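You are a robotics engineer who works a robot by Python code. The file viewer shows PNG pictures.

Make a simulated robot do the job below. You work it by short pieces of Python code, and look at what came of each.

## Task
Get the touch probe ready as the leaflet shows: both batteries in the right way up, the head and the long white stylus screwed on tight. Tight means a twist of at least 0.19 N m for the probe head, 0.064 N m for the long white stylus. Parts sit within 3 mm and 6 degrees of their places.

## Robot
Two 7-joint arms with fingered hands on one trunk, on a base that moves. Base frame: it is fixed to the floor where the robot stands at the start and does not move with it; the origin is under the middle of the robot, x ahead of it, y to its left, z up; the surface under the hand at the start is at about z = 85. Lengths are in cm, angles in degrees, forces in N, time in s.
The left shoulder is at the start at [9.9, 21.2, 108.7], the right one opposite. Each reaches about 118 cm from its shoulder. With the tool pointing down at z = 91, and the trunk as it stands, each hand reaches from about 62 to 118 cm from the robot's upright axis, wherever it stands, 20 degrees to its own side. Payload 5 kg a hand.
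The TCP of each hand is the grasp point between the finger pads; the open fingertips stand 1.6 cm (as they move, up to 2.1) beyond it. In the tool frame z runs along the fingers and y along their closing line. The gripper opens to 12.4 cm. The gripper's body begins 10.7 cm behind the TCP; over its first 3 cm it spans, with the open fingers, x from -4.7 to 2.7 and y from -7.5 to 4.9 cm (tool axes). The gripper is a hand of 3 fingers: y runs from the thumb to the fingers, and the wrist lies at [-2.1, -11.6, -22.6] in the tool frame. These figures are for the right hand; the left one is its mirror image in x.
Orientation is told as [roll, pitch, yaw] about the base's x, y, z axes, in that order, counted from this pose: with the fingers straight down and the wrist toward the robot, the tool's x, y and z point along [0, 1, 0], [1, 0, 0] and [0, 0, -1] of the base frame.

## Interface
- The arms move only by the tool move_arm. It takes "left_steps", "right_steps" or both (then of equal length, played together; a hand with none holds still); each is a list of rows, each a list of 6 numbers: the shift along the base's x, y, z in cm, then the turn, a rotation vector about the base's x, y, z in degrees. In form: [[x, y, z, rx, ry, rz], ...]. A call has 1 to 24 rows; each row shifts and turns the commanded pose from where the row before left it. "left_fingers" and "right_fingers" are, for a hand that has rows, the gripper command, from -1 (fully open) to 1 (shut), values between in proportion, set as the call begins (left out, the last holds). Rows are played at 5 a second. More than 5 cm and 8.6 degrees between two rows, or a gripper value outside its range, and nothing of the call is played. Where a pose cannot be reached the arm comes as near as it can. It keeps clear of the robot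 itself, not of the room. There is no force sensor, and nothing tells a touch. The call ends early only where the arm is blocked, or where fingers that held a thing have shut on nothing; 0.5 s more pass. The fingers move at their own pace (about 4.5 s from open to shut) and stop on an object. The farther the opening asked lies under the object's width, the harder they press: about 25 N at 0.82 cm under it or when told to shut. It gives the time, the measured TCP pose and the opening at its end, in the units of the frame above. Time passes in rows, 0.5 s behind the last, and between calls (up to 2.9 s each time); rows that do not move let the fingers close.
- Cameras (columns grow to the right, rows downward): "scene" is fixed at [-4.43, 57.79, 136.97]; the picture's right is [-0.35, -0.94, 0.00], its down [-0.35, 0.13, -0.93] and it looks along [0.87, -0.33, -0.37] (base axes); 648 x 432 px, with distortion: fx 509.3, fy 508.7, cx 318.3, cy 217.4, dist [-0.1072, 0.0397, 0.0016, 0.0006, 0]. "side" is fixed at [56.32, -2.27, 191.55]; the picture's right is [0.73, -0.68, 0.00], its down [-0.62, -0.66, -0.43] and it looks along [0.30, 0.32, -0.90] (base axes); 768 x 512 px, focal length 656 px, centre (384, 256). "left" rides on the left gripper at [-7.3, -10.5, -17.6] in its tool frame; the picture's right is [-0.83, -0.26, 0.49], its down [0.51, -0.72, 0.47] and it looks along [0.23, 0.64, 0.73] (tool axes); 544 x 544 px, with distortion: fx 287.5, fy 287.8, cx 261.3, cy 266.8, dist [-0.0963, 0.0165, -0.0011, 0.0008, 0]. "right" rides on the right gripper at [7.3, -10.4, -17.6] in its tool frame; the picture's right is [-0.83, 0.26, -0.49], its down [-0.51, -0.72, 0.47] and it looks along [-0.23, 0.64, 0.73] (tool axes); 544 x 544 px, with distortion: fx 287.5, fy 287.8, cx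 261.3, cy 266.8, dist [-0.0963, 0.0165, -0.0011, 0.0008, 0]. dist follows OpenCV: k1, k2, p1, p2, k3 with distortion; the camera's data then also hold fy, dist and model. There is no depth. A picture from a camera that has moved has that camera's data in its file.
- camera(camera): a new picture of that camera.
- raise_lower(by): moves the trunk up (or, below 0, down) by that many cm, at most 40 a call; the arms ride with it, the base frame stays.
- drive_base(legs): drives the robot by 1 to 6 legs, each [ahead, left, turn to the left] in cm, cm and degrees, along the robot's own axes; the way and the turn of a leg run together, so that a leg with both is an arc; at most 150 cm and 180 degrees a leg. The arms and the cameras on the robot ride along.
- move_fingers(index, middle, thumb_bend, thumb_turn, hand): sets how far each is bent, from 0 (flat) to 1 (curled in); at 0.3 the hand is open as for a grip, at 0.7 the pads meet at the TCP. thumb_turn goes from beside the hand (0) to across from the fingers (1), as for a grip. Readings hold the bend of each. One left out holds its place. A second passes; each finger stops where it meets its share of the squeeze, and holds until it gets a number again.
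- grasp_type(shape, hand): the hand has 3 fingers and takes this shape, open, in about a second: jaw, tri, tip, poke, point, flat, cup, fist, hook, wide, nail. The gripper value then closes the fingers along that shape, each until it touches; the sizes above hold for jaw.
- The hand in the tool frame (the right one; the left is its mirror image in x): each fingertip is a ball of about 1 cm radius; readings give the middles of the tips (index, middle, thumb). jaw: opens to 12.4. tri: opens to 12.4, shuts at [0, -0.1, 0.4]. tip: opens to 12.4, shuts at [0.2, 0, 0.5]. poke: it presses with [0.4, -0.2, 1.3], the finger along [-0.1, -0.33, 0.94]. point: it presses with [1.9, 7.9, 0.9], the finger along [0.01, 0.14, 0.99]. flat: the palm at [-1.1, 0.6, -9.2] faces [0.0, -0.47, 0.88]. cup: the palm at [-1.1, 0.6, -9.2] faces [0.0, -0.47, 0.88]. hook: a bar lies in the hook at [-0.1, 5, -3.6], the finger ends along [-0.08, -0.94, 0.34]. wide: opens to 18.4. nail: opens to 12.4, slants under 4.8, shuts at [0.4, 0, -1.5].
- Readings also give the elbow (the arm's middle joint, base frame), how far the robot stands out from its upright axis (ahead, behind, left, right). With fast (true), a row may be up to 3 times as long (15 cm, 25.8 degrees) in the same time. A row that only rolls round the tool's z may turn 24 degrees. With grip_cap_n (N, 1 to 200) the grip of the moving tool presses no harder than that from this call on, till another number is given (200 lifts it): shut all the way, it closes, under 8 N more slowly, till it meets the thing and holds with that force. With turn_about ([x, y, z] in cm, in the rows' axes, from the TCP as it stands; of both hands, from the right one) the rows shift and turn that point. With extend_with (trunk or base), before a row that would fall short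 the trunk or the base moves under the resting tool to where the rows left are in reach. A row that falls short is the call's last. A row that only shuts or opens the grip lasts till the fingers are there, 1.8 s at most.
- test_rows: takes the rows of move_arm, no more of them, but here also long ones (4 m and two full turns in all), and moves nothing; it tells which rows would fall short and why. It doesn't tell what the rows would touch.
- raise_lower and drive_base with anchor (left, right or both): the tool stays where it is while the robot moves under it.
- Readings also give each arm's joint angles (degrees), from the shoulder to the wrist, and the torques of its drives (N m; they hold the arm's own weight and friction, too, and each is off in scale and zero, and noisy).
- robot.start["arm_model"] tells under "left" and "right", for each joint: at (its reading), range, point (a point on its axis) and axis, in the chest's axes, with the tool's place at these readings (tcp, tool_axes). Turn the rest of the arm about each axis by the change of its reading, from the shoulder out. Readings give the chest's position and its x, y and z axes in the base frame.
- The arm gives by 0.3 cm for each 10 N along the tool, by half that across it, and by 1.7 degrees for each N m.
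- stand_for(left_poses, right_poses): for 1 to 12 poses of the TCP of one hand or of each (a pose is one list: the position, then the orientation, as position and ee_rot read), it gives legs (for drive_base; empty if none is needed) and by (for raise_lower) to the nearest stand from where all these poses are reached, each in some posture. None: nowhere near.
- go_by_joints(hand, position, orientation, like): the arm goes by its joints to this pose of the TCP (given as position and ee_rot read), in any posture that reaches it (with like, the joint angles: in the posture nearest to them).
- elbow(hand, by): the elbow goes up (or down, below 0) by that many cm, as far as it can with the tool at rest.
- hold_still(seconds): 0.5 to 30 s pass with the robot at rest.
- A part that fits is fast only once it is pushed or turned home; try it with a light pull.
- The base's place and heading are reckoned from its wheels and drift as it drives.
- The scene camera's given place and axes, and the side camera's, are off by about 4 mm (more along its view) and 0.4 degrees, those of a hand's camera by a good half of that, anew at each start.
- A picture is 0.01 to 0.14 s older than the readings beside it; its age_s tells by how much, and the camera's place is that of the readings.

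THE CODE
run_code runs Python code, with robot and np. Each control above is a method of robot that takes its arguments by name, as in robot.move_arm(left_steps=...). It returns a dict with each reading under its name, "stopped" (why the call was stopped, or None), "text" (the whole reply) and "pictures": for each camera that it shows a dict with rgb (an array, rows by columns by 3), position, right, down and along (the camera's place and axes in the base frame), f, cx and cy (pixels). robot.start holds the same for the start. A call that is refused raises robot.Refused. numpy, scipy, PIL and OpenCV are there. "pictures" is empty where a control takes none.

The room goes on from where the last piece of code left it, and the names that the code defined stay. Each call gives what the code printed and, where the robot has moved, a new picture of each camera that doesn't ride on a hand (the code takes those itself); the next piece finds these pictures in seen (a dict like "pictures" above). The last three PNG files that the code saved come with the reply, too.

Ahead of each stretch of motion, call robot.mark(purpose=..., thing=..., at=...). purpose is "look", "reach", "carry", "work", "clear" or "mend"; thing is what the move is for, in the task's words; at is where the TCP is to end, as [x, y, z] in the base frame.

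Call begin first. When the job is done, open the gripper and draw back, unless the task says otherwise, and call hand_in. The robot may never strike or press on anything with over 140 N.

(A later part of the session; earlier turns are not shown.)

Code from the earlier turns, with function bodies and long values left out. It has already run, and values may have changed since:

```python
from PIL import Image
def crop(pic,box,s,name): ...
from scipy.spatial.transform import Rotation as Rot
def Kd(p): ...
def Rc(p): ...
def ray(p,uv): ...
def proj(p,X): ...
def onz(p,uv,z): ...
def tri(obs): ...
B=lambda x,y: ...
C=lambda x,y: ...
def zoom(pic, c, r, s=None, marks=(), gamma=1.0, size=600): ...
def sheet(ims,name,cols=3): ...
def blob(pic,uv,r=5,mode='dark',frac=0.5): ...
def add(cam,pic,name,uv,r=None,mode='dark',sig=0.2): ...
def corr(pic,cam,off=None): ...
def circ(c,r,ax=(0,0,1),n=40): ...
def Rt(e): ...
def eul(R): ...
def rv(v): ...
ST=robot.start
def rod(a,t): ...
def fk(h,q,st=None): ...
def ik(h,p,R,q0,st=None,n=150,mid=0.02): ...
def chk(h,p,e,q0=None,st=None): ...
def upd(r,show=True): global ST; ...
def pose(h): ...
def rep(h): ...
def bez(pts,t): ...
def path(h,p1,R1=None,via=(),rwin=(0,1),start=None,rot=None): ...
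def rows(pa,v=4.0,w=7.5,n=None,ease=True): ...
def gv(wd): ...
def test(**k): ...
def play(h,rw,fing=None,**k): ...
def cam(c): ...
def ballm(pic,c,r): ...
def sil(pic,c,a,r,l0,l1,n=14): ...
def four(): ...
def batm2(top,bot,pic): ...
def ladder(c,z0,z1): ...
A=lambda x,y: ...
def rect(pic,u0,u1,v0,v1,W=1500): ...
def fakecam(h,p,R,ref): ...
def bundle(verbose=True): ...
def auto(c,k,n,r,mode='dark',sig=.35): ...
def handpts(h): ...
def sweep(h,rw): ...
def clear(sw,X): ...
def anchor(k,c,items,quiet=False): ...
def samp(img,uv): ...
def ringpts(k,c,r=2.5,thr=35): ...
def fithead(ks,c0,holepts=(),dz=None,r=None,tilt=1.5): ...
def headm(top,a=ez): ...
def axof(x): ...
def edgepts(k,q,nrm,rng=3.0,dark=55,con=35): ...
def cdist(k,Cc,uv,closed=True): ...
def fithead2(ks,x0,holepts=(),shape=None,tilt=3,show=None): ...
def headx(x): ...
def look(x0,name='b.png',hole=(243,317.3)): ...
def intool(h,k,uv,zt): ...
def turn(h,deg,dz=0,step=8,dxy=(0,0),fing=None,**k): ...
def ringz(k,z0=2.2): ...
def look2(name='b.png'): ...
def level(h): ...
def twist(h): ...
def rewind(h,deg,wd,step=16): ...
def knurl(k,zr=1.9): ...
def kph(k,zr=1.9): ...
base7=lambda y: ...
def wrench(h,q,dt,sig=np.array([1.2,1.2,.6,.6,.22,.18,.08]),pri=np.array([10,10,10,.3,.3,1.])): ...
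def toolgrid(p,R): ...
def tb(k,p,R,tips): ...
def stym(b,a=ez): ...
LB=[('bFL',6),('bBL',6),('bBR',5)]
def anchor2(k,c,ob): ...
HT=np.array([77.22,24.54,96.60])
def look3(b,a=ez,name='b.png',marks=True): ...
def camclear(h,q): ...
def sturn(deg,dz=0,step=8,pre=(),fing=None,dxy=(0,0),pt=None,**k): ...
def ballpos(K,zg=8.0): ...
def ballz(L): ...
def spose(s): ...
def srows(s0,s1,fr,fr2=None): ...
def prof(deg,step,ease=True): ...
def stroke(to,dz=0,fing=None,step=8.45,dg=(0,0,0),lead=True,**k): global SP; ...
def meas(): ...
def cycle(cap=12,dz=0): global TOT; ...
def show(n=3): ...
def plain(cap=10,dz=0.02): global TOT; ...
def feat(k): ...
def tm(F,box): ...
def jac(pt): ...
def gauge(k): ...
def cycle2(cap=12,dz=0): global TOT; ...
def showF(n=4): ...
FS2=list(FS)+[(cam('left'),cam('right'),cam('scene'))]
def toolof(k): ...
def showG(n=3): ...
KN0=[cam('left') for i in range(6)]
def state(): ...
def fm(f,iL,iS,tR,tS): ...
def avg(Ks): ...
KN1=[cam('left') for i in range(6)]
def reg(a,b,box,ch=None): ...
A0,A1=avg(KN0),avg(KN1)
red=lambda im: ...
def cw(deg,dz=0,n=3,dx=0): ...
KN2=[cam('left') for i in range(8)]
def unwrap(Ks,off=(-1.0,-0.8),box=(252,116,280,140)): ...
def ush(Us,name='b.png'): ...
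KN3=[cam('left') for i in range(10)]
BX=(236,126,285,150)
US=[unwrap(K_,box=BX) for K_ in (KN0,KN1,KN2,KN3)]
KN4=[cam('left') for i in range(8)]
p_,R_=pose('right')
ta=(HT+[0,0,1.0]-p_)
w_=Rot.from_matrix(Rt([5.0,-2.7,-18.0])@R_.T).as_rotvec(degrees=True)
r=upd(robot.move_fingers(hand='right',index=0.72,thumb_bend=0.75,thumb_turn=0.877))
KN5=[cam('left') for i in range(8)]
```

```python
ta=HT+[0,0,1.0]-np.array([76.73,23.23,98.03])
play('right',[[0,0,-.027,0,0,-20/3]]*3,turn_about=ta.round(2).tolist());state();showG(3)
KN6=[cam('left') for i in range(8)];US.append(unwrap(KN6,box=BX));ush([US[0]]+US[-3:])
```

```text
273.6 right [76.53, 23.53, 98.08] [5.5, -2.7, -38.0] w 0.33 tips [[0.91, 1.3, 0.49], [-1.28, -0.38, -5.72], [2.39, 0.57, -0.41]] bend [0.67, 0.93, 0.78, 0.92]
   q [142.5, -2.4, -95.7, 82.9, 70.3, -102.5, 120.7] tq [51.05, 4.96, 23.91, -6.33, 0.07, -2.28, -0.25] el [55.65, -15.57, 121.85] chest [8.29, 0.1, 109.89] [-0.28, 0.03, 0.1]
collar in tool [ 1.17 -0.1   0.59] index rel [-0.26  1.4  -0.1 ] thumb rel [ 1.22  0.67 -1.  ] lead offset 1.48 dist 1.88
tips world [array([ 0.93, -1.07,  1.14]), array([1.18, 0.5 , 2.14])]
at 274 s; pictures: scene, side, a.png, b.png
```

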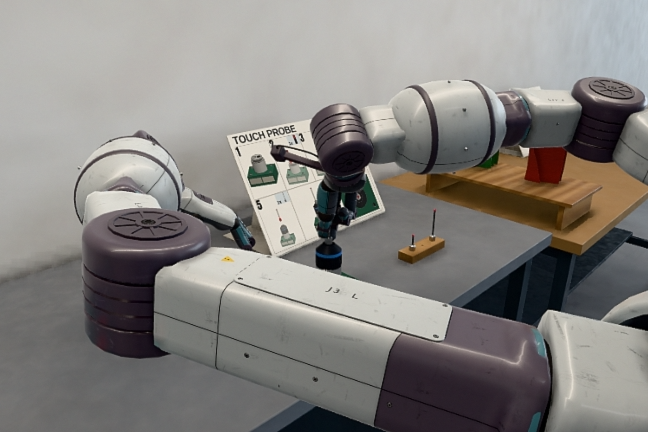

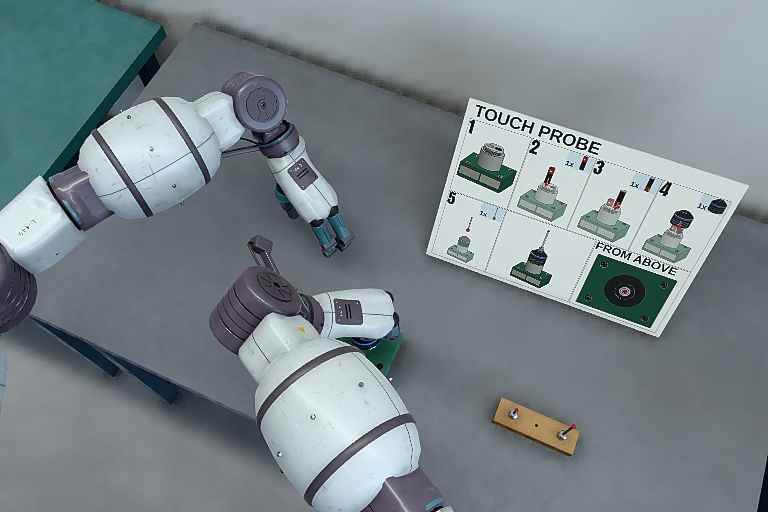

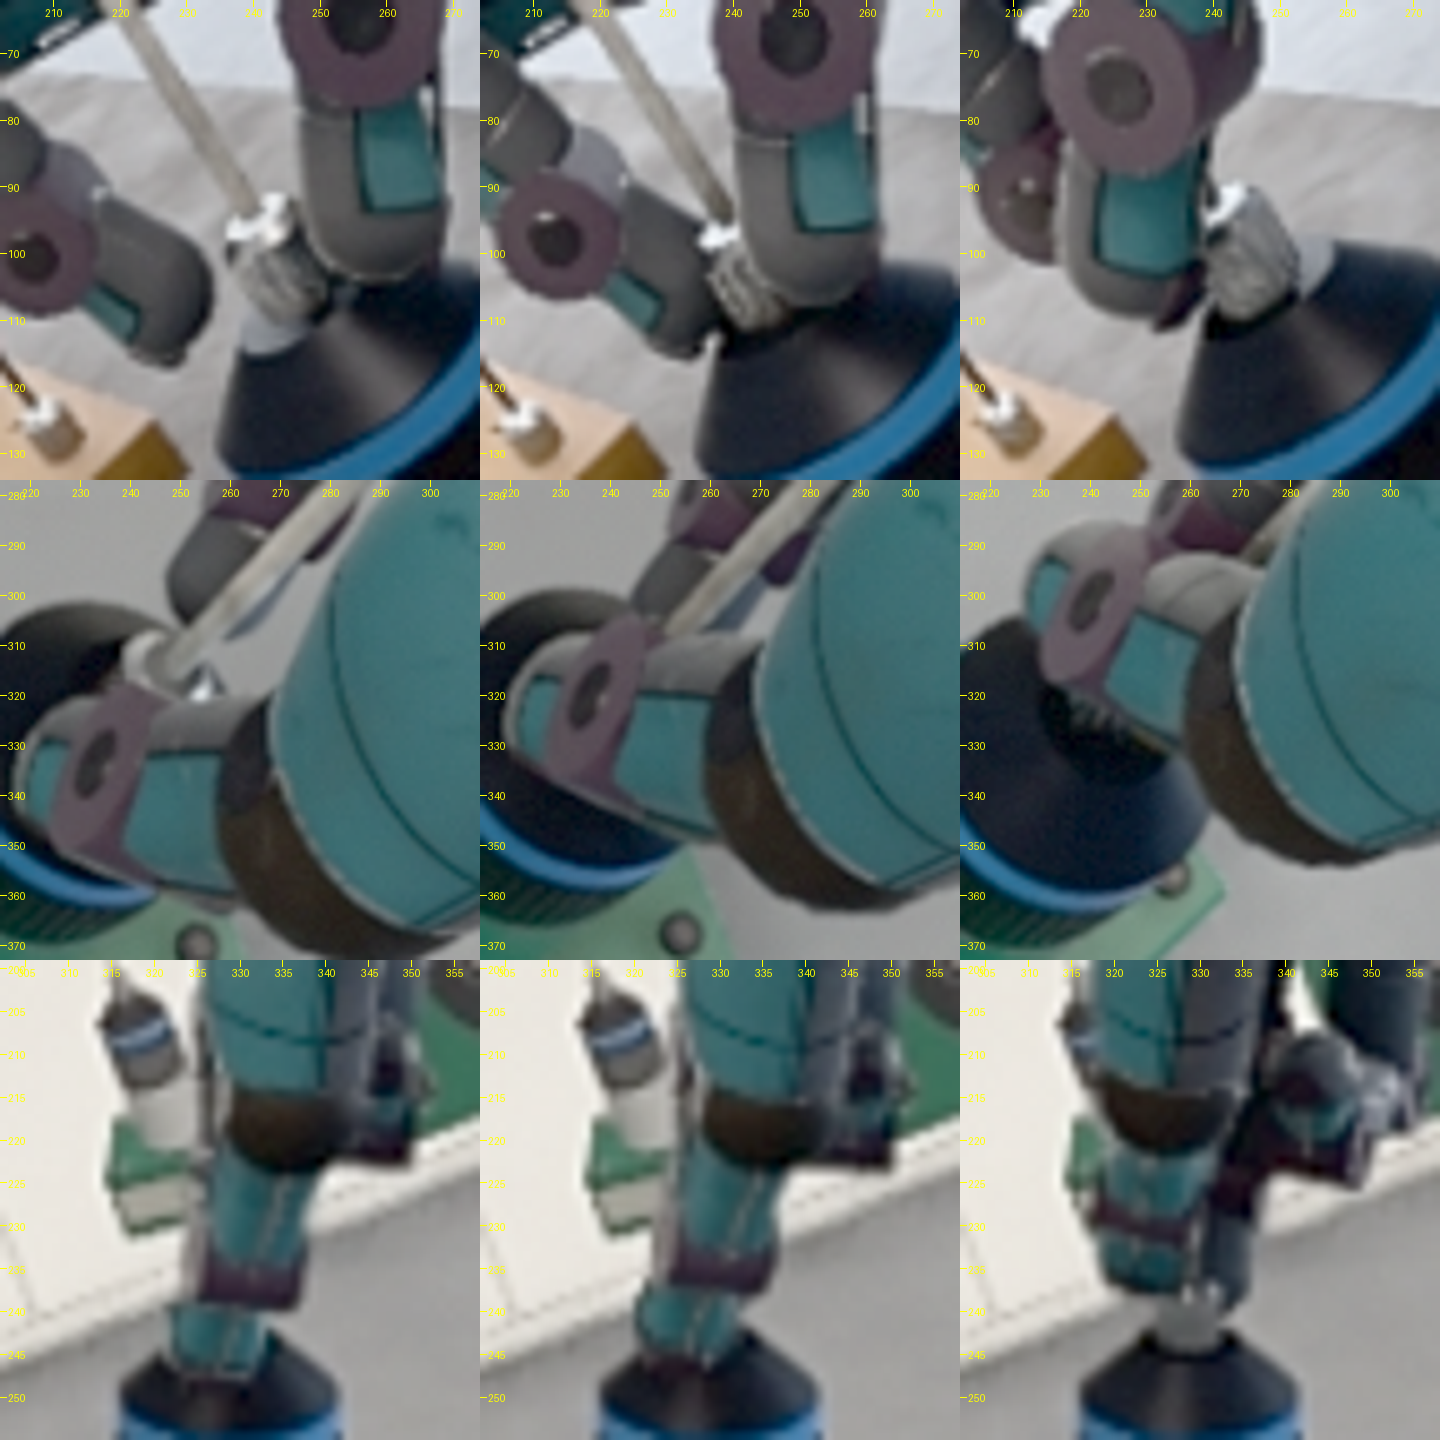

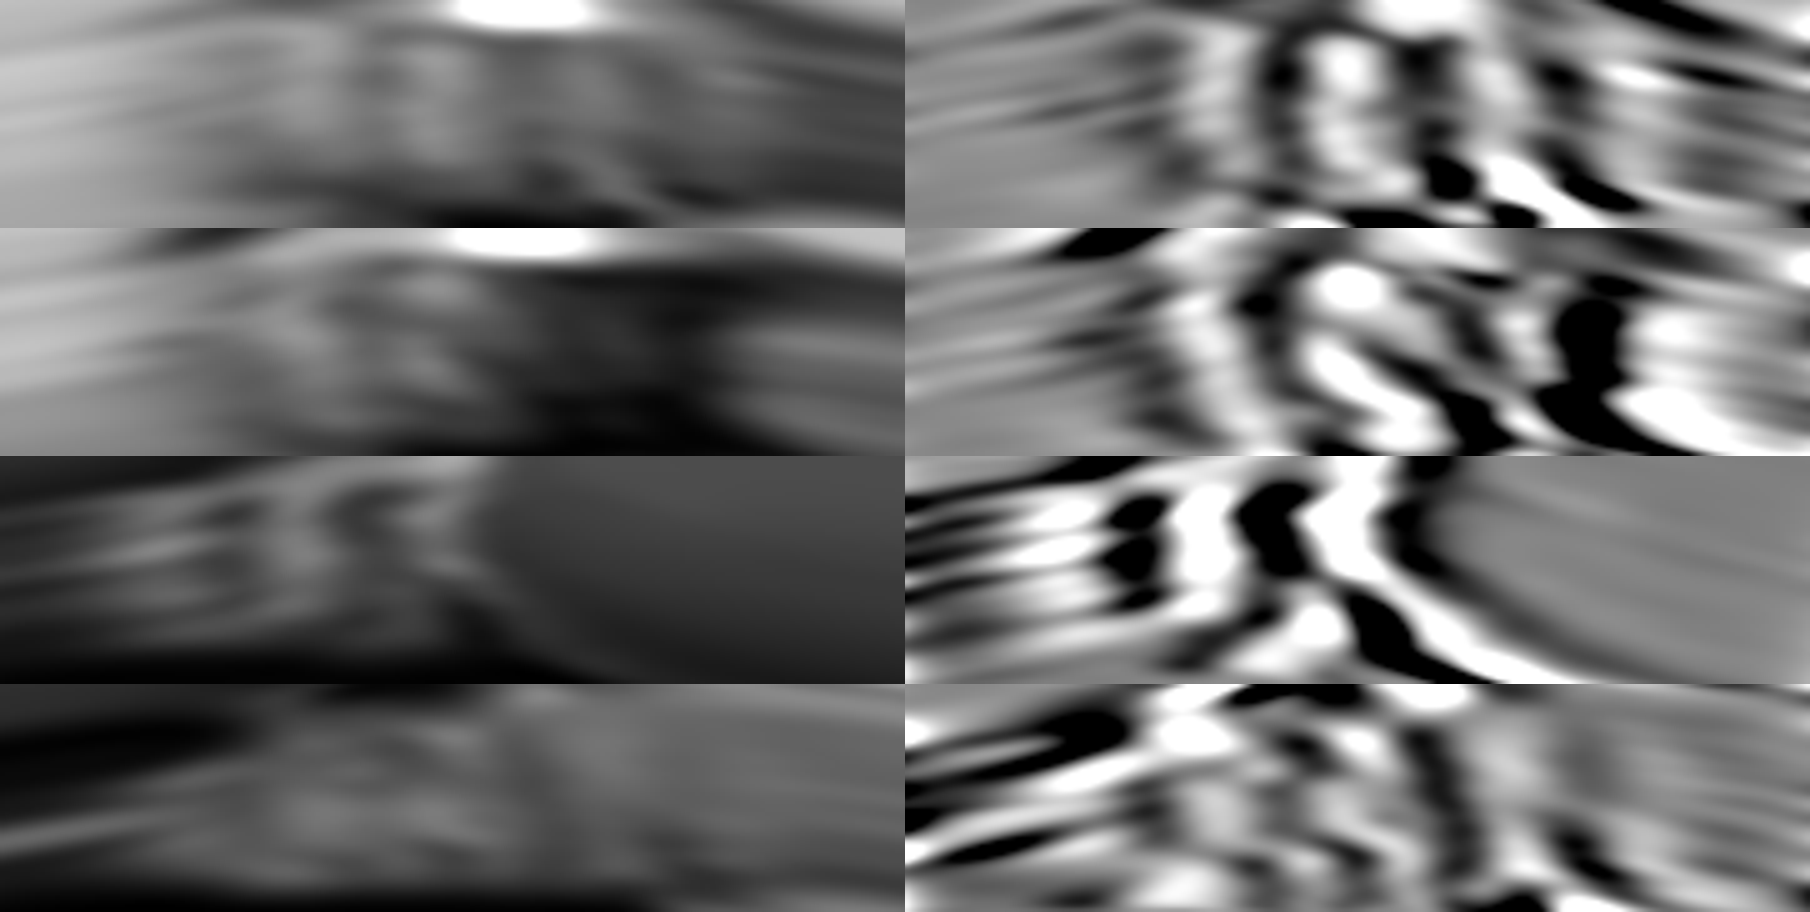

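```python
print([np.round(np.mean([reg(A0,k,BX) for k in K_],0),2) for K_ in (KN4,KN5,KN6)])
sheet([zoom(avg(K_),(243,102),20,gamma=.6,size=600) for K_ in (KN0,KN4,KN6)]+[zoom(avg(KN6),(225,70),70,gamma=.6,size=600),zoom(FS2[-1][1],(262,305),70,gamma=.6,size=600),zoom(FS2[-1][2],(329,240),15,gamma=.6,size=600)],'a.png',3)
```

```text
[array([-0.2, -0.1,  1. ]), array([-0.5,  0.6,  1. ]), array([ 0.  , -1.4 ,  0.99])]
at 274 s; pictures: a.png
```

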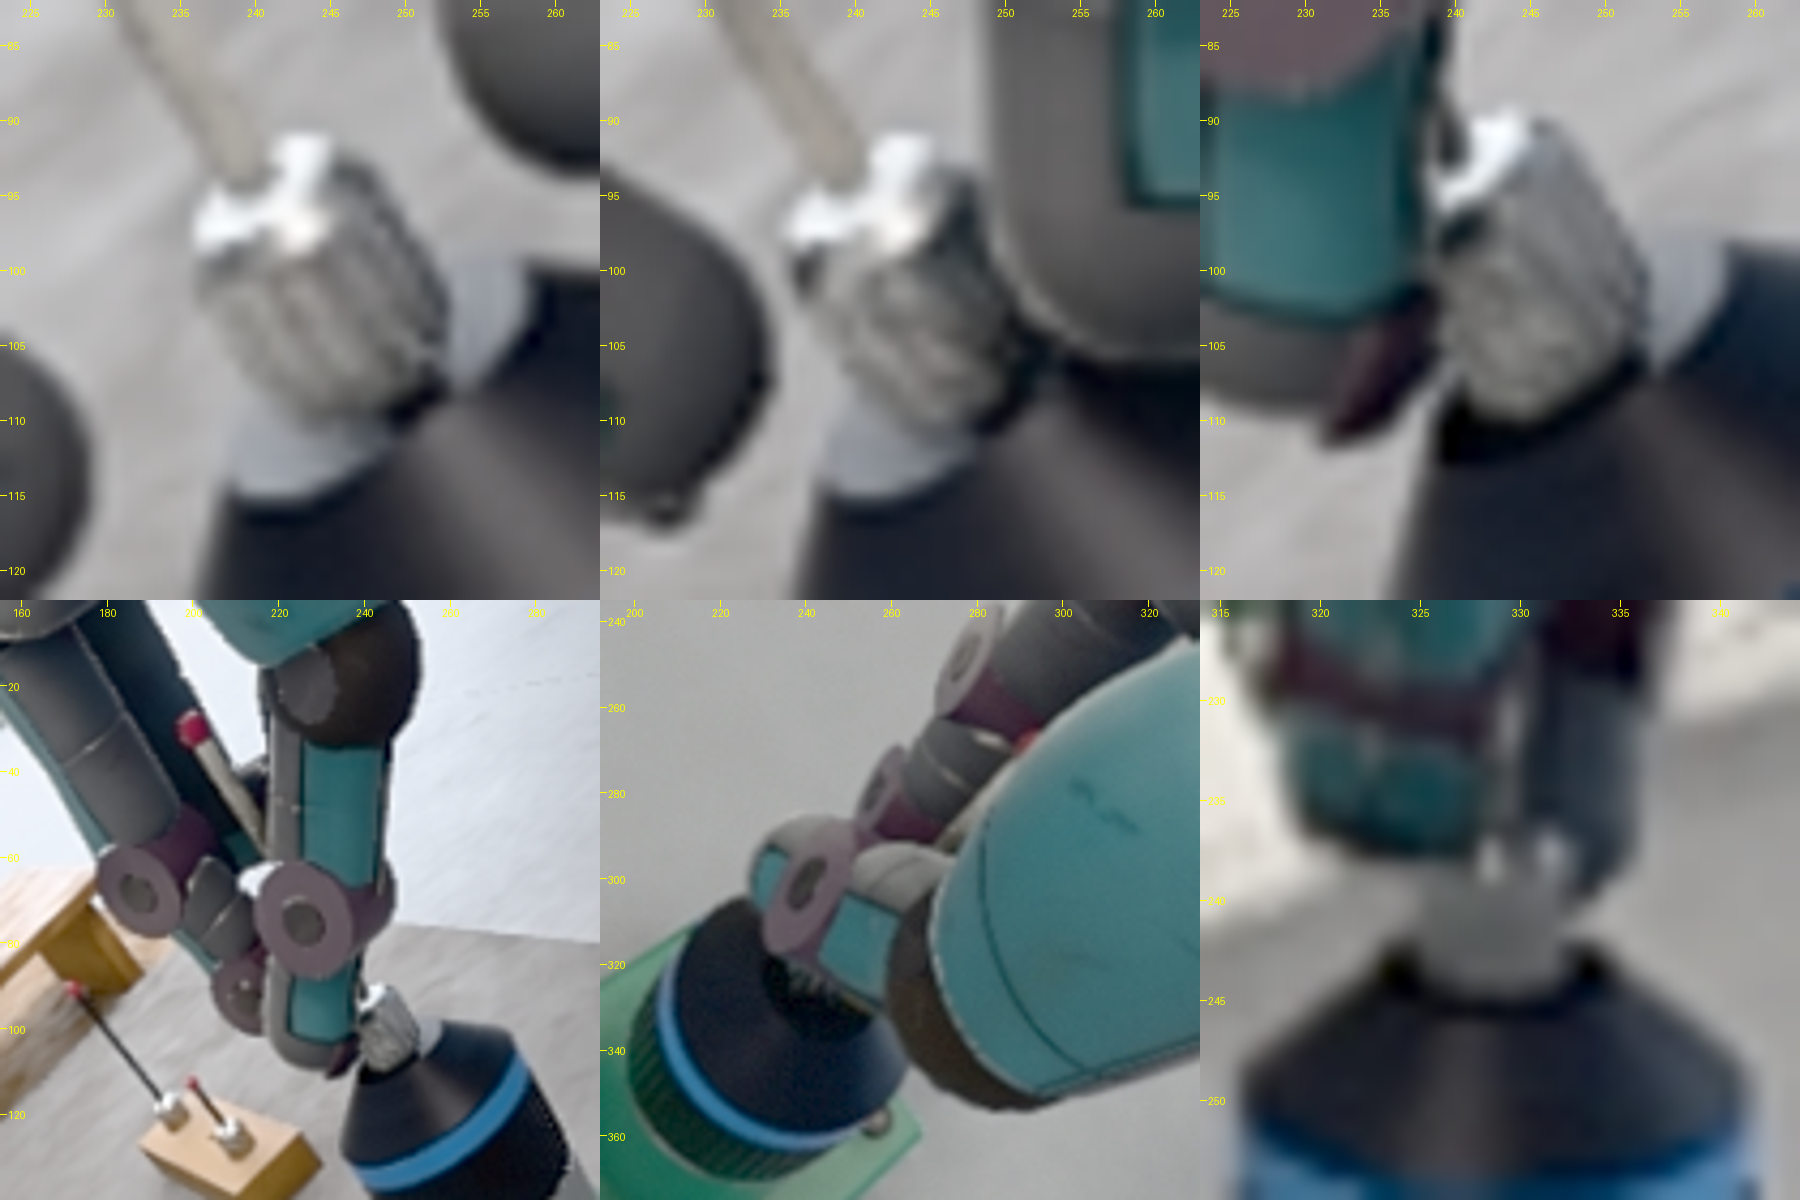

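```python
robot.mark(purpose='clear',thing='long white stylus',at=[76.5,23.4,98.0])
tq_l2=np.array(ST['right_joint torques']);p_l2=pose('right')[0]
r=upd(robot.move_fingers(hand='right',index=0.55,thumb_bend=0.74,thumb_turn=0.79));rep('right');state()
print(wrench('right',ST['right_joint angles'],tq_l2-np.array(ST['right_joint torques'])),p_l2-pose('right')[0])
t=np.array(ST['right_fingertips'])
if t[2,0]>2.85:
    r=upd(robot.move_fingers(hand='right',index=0.5,thumb_bend=0.5));rep('right');state()
showG(3)
KN7=[cam('left') for i in range(8)];US.append(unwrap(KN7,box=BX));ush([US[0]]+US[-4:])
```

```text
274.7 right [76.28, 23.41, 98.09] [5.2, -2.9, -38.0] w 2.97 tips [[0.78, 3.18, 0.55], [-1.28, -0.38, -5.72], [3.34, -0.41, -0.07]] bend [0.55, 0.93, 0.74, 0.84]
   q [142.5, -2.3, -95.8, 83.1, 70.4, -102.7, 120.7] tq [51.59, 4.58, 25.93, -7.1, -0.7, -0.68, 0.12] el [55.65, -15.57, 121.85] chest [8.28, 0.01, 110.03] [-0.3, 0.03, 0.1]
collar in tool [1.42 0.02 0.62] index rel [-0.64  3.16 -0.07] thumb rel [ 1.92 -0.43 -0.69] lead offset 2.56 dist 4.45
tips world [array([ 2.09, -2.45,  1.17]), array([0.77, 1.75, 1.84])]
(array([-3.54, -5.37, -1.2 , -0.18, -0.05,  0.  ]), array([1.09, 1.28, 1.07, 0.26, 0.24, 0.19])) [ 0.25  0.12 -0.01]
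275.9 right [76.28, 23.41, 98.09] [5.2, -2.9, -38.0] w 7.43 tips [[0.83, 4.02, 0.5], [-1.28, -0.38, -5.72], [3.53, -4.43, 0.13]] bend [0.5, 0.93, 0.48, 0.83]
   q [142.5, -2.3, -95.8, 83.1, 70.4, -102.7, 120.7] tq [51.61, 4.09, 26.27, -6.63, -0.65, -0.68, 0.12] el [55.65, -15.57, 121.85] chest [8.28, 0.01, 110.03] [-0.3, 0.03, 0.1]
collar in tool [1.42 0.02 0.62] index rel [-0.59  4.   -0.12] thumb rel [ 2.11 -4.45 -0.49] lead offset 2.70 dist 8.88
tips world [array([ 2.78, -2.93,  1.27]), array([-2.26,  4.38,  1.46])]
at 276 s; pictures: scene, side, a.png, b.png
```

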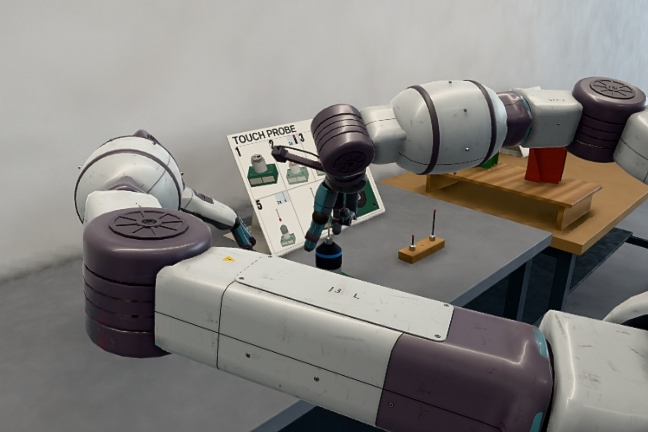

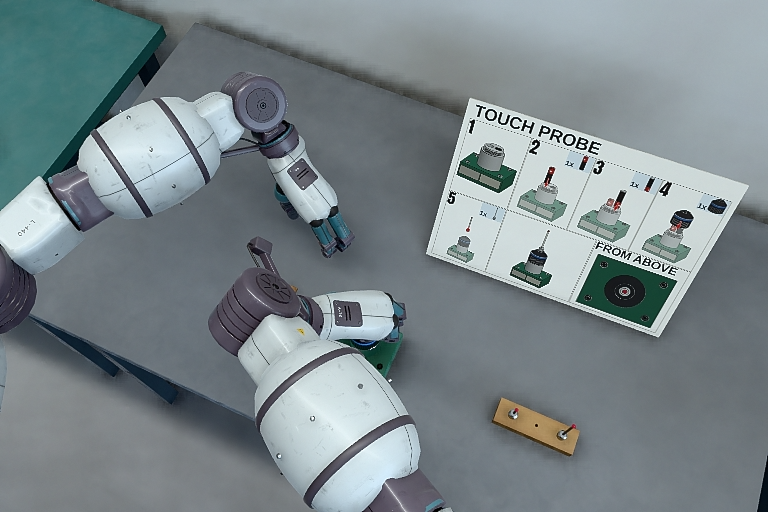

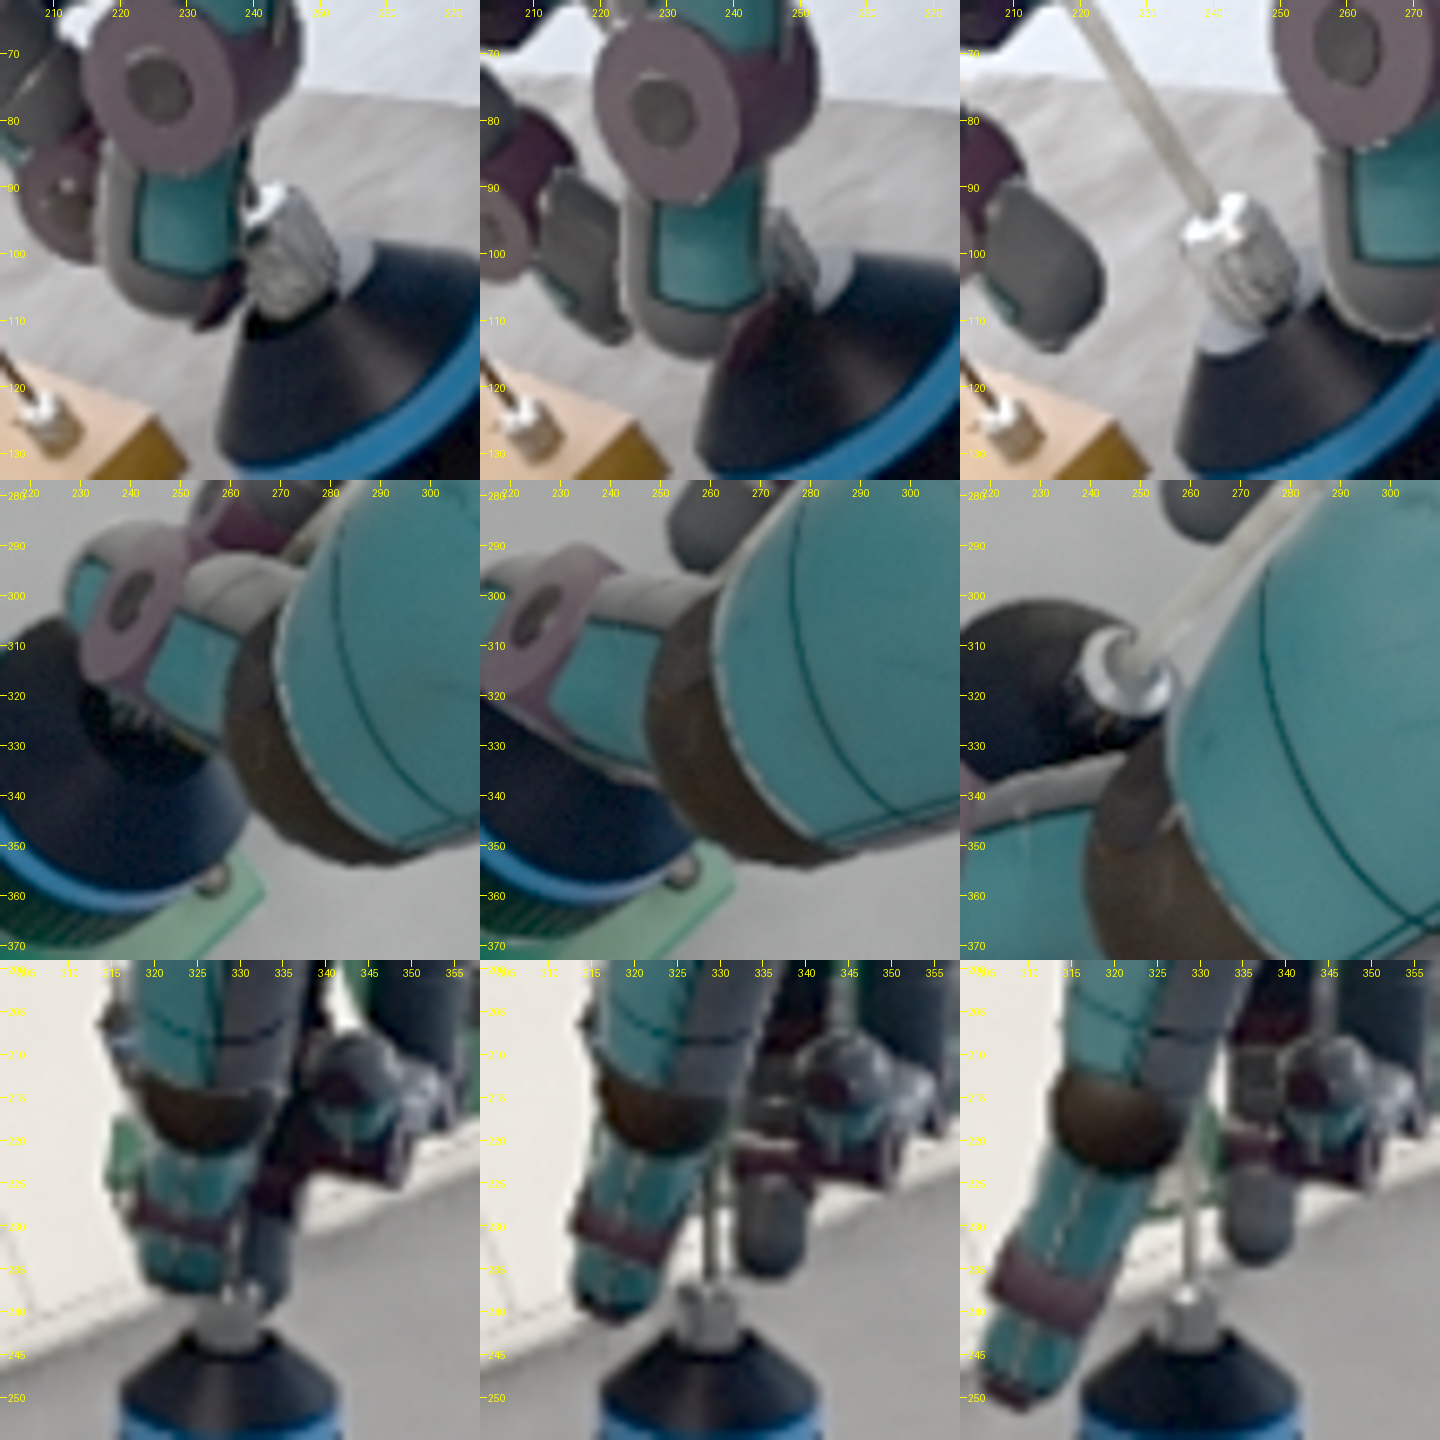

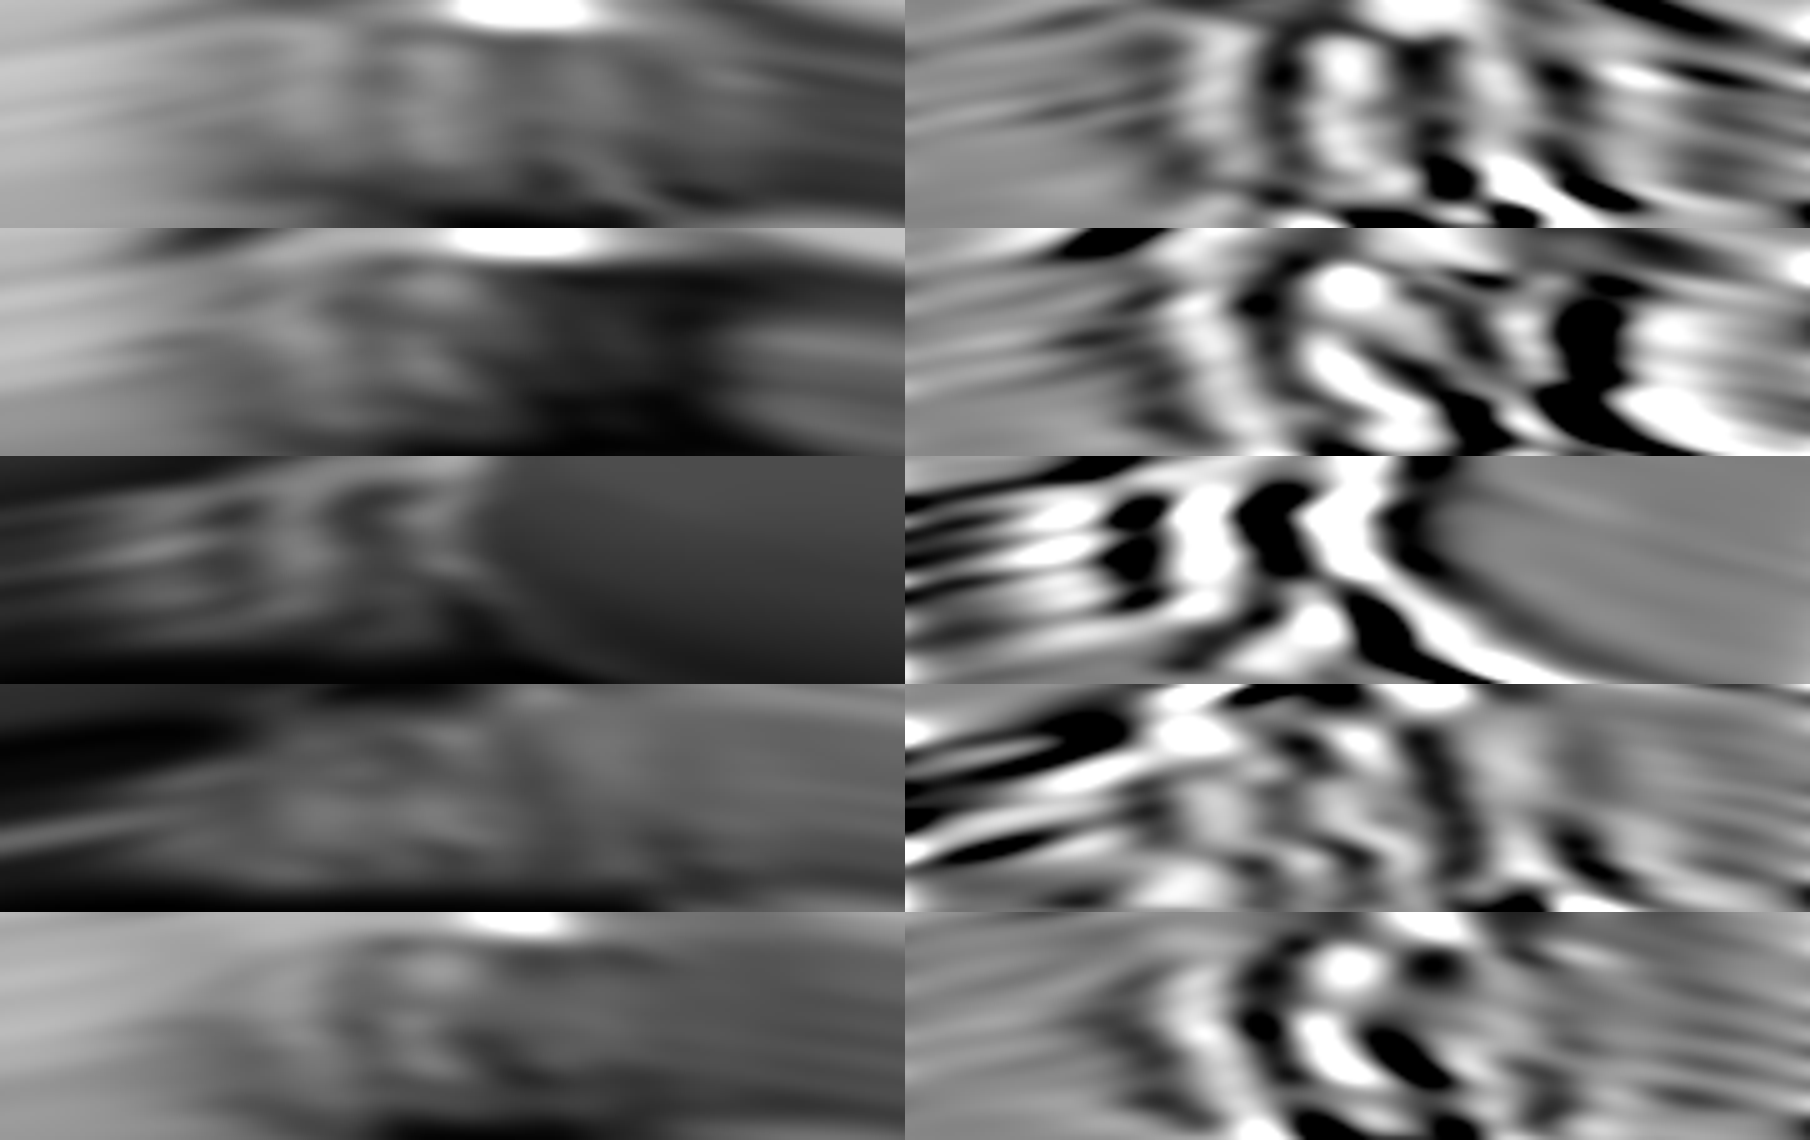

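```python
p_,R_=pose('right');END=np.array([68,9,115.])
pa=path('right',END,Rt([2,-1,-22]),via=[p_+[0,0,6],p_+[0,0,11],p_+[0,0,14],p_+[0,0,16],p_+[0,0,17],p_+[0,0,17.5]],rwin=(.4,1))
Ps=pa[0];m=Ps[:,2]<107;print('side shift while the ball is inside',np.linalg.norm((Ps[m]-p_)[:,:2],axis=1).max())
rw=rows(pa,v=3.6);print(len(rw));print(np.cumsum(np.array(rw),0).round(1))
tr=robot.test_rows(right_steps=rw);print(tr['text'][:600])
```

```text
side shift while the ball is inside 0.001014371428436026
11
[[ -0.   -0.    1.7   0.    0.    0. ]
 [ -0.   -0.    5.2   0.    0.    0. ]
 [ -0.   -0.    8.6   0.    0.    0. ]
 [ -0.   -0.   12.    0.    0.    0. ]
 [ -0.2  -0.3  15.3  -0.4   0.7   3.6]
 [ -1.3  -2.2  16.8  -1.2   2.1  10.4]
 [ -3.   -5.2  17.1  -1.6   2.8  13.8]
 [ -4.7  -8.1  17.1  -1.7   3.1  15.1]
 [ -6.4 -11.1  17.   -1.8   3.2  15.7]
 [ -7.7 -13.4  17.   -1.8   3.3  15.9]
 [ -8.3 -14.4  16.9  -1.8   3.3  15.9]]
every row is in reach
right fingertips at the last pose, as now bent (base frame): [[72.1, 8.3, 114.4], [67.0, 7.8, 120.4], [65.2, 14.1, 114.8]]
at 276 s; pictures: scene, side
```

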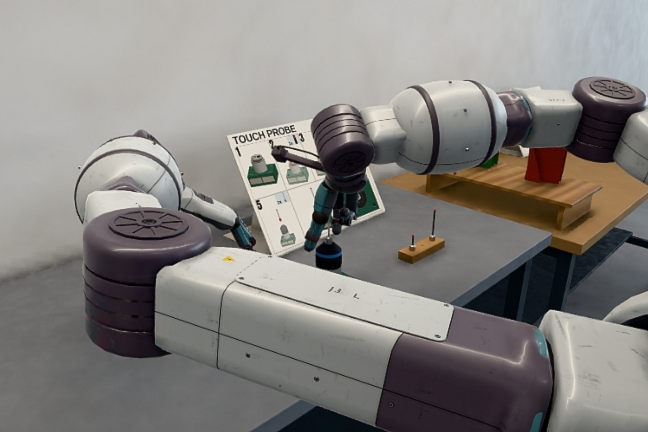

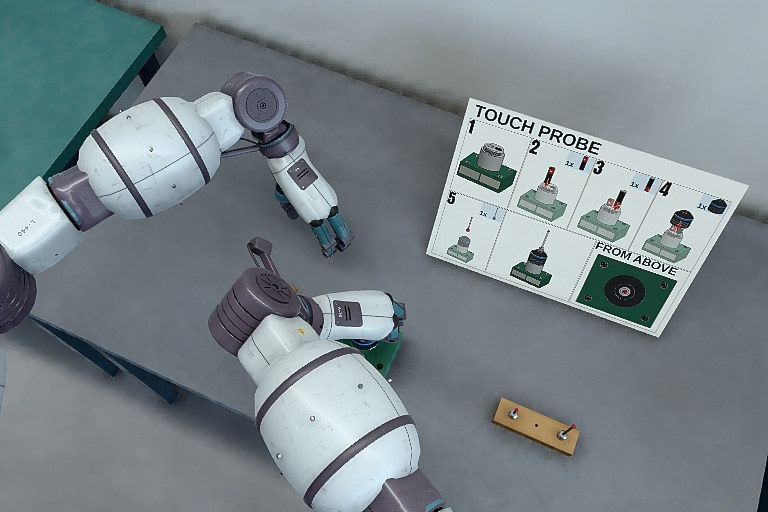

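```python
robot.mark(purpose='clear',thing='long white stylus',at=END.tolist())
play('right',rw,-1)
Lf,sf,df,Rf=four();Lf=anchor(Lf,'left',LB,True)
P0=robot.start['pictures']
mk=[(np.array([HT+[0,0,t] for t in np.arange(-9,7.8,1)]),'blue'),(HT+[0,0,7.7],'cyan')]
sheet([zoom(Lf,proj(Lf,HT+[0,0,-1.5])[0],105,marks=mk,gamma=.8),zoom(sf,proj(sf,HT+[0,0,0])[0],50,marks=mk,gamma=.8),zoom(Rf,proj(Rf,HT+[0,0,-1])[0],110,gamma=.8)],'a.png',3)
sheet([Image.fromarray(P0['side']['rgb']),Image.fromarray(df['rgb'])],'b.png',2)
sheet([zoom(df,(585,215),150,size=900),zoom(Lf,proj(Lf,HT+[0,0,-2])[0],45,gamma=.6,size=900)],'c.png',2)
b=ballz(Lf);print(b,ringz(Lf,1.85))
```

```text
278.5 right [68.17, 8.85, 114.57] [2.0, -0.9, -22.2] w 11.21 tips [[-0.01, 7.09, 0.36], [-1.28, -0.38, -5.72], [0.04, -7.23, 0.23]] bend [0.31, 0.93, 0.33, 0.97]
   q [153.1, 18.4, -84.7, 103.4, 80.6, -106.2, 103.0] tq [45.86, 0.89, 25.07, -8.52, -0.57, -0.45, 0.06] el [51.34, -32.78, 130.12] chest [8.35, 0.11, 109.92] [-0.3, 0.03, 0.1]
(7.76, 0.45, 28) (np.float64(1.903), 32)
at 281 s; pictures: scene, side, a.png, b.png, c.png
```

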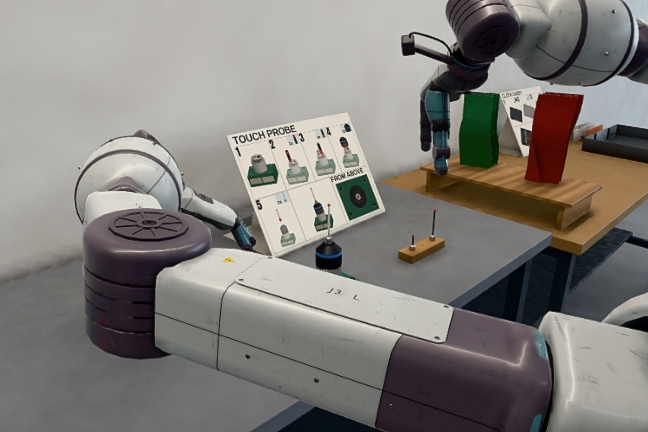

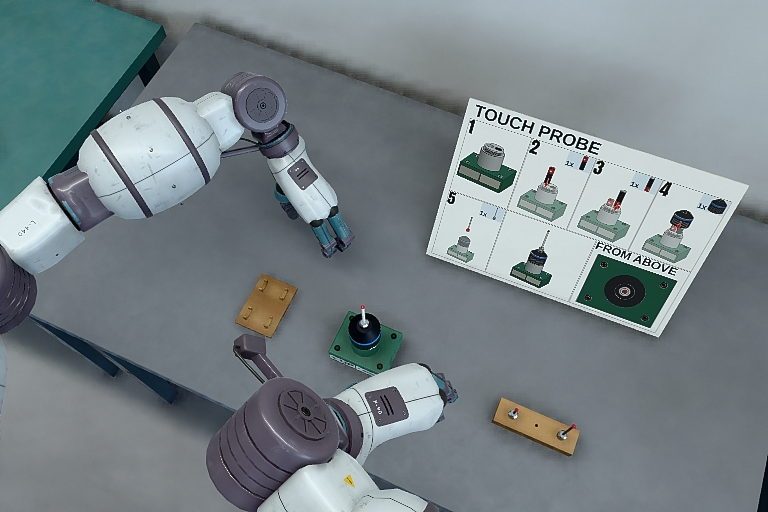

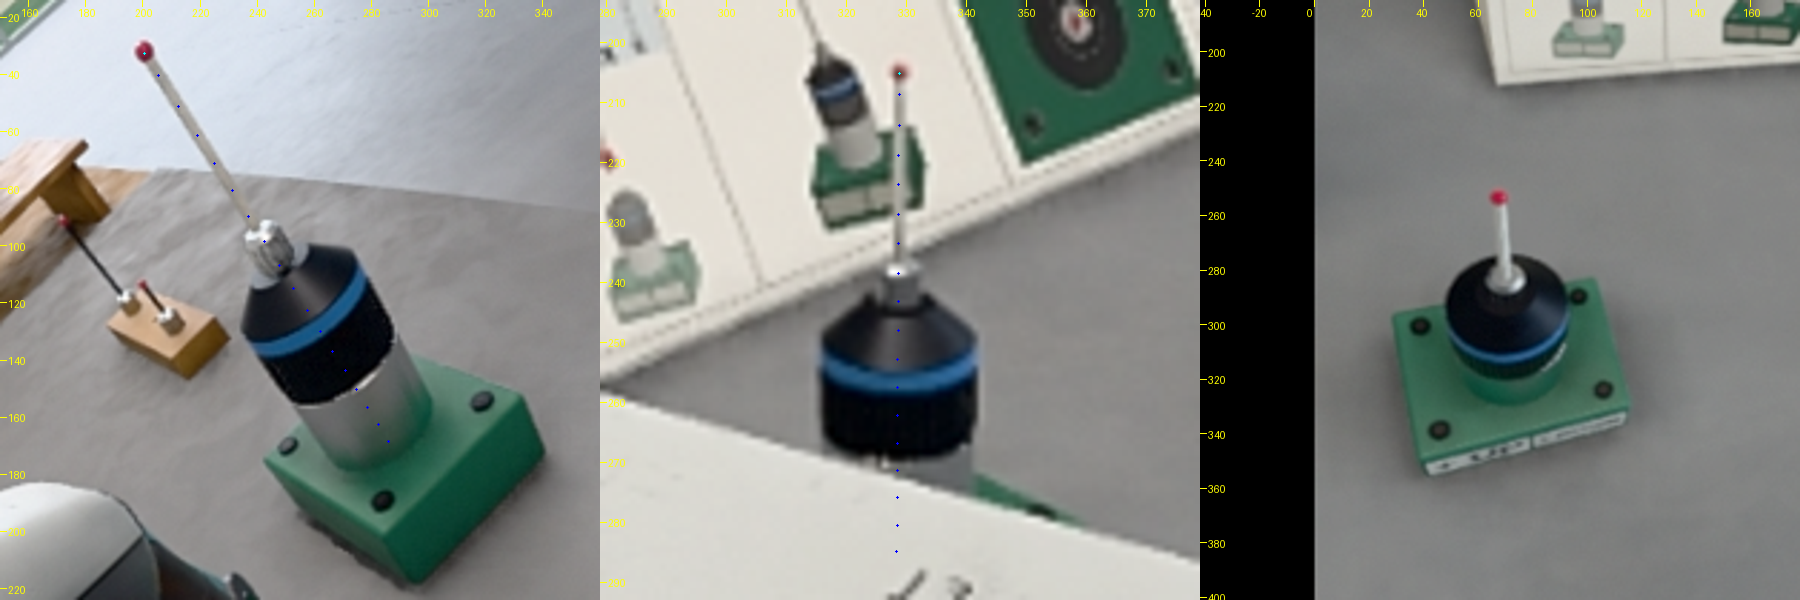

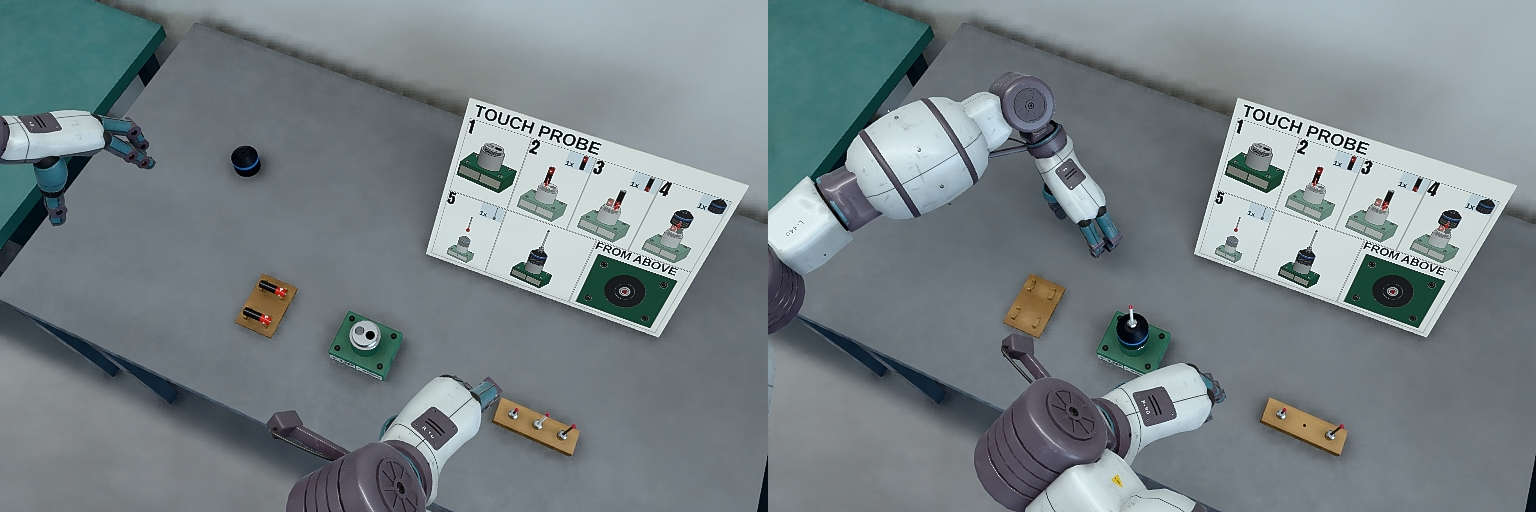

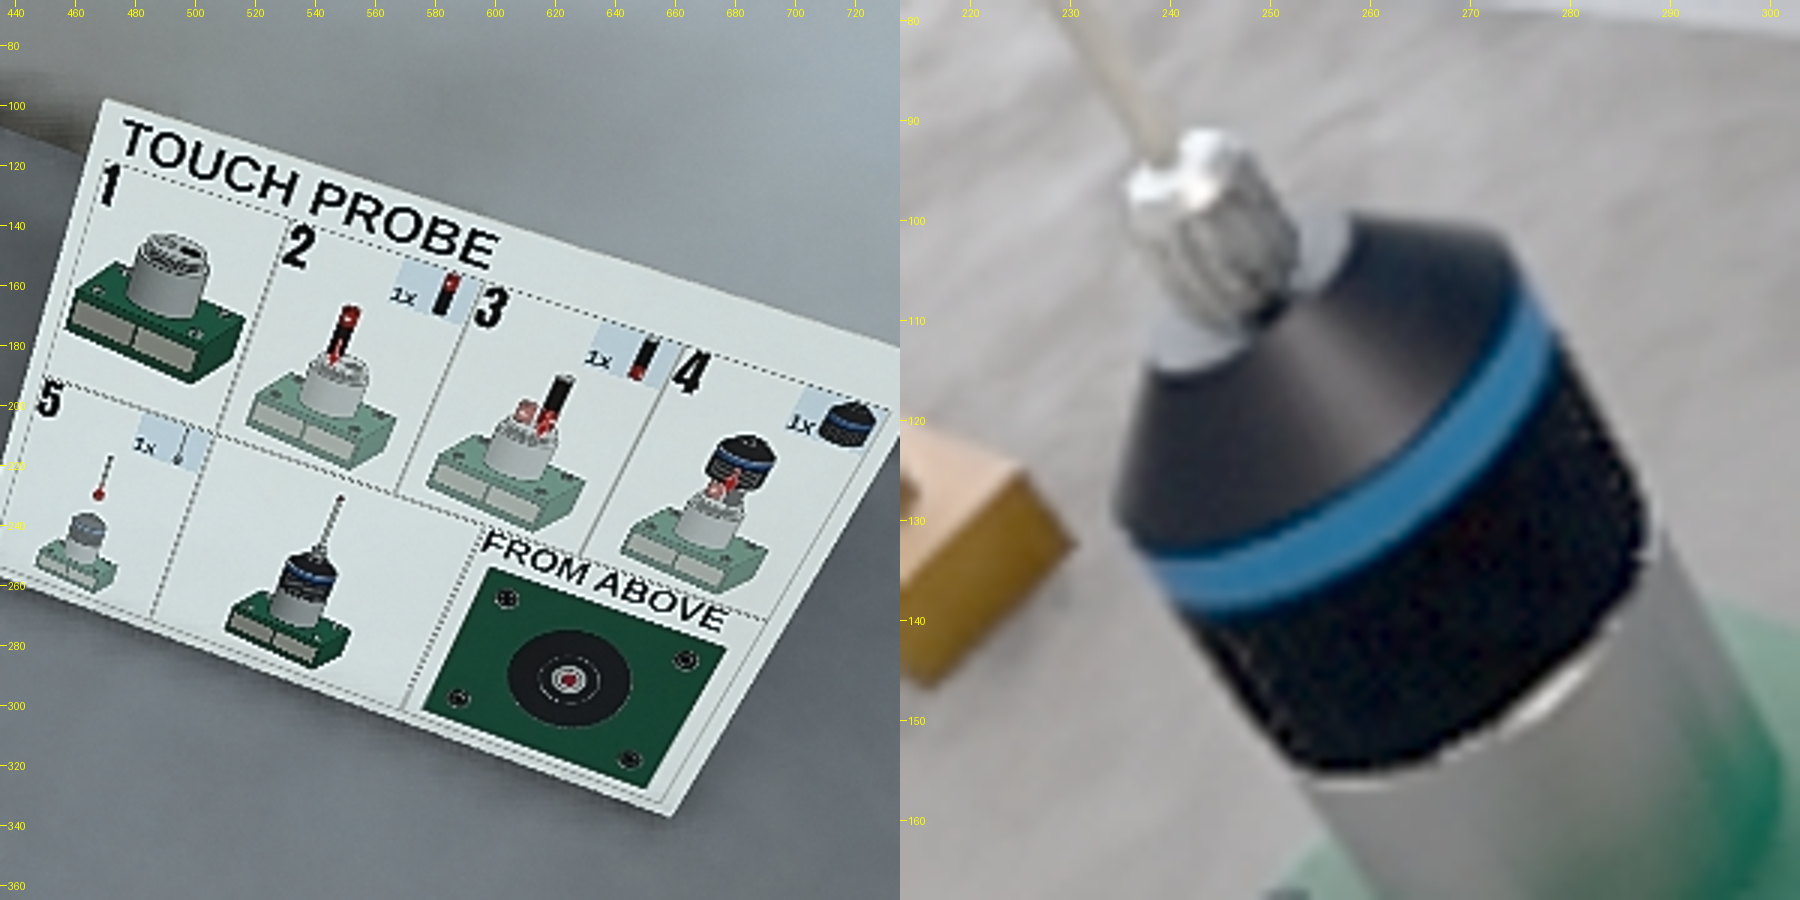

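Request:
hand_in()

```text
Handed in.
```

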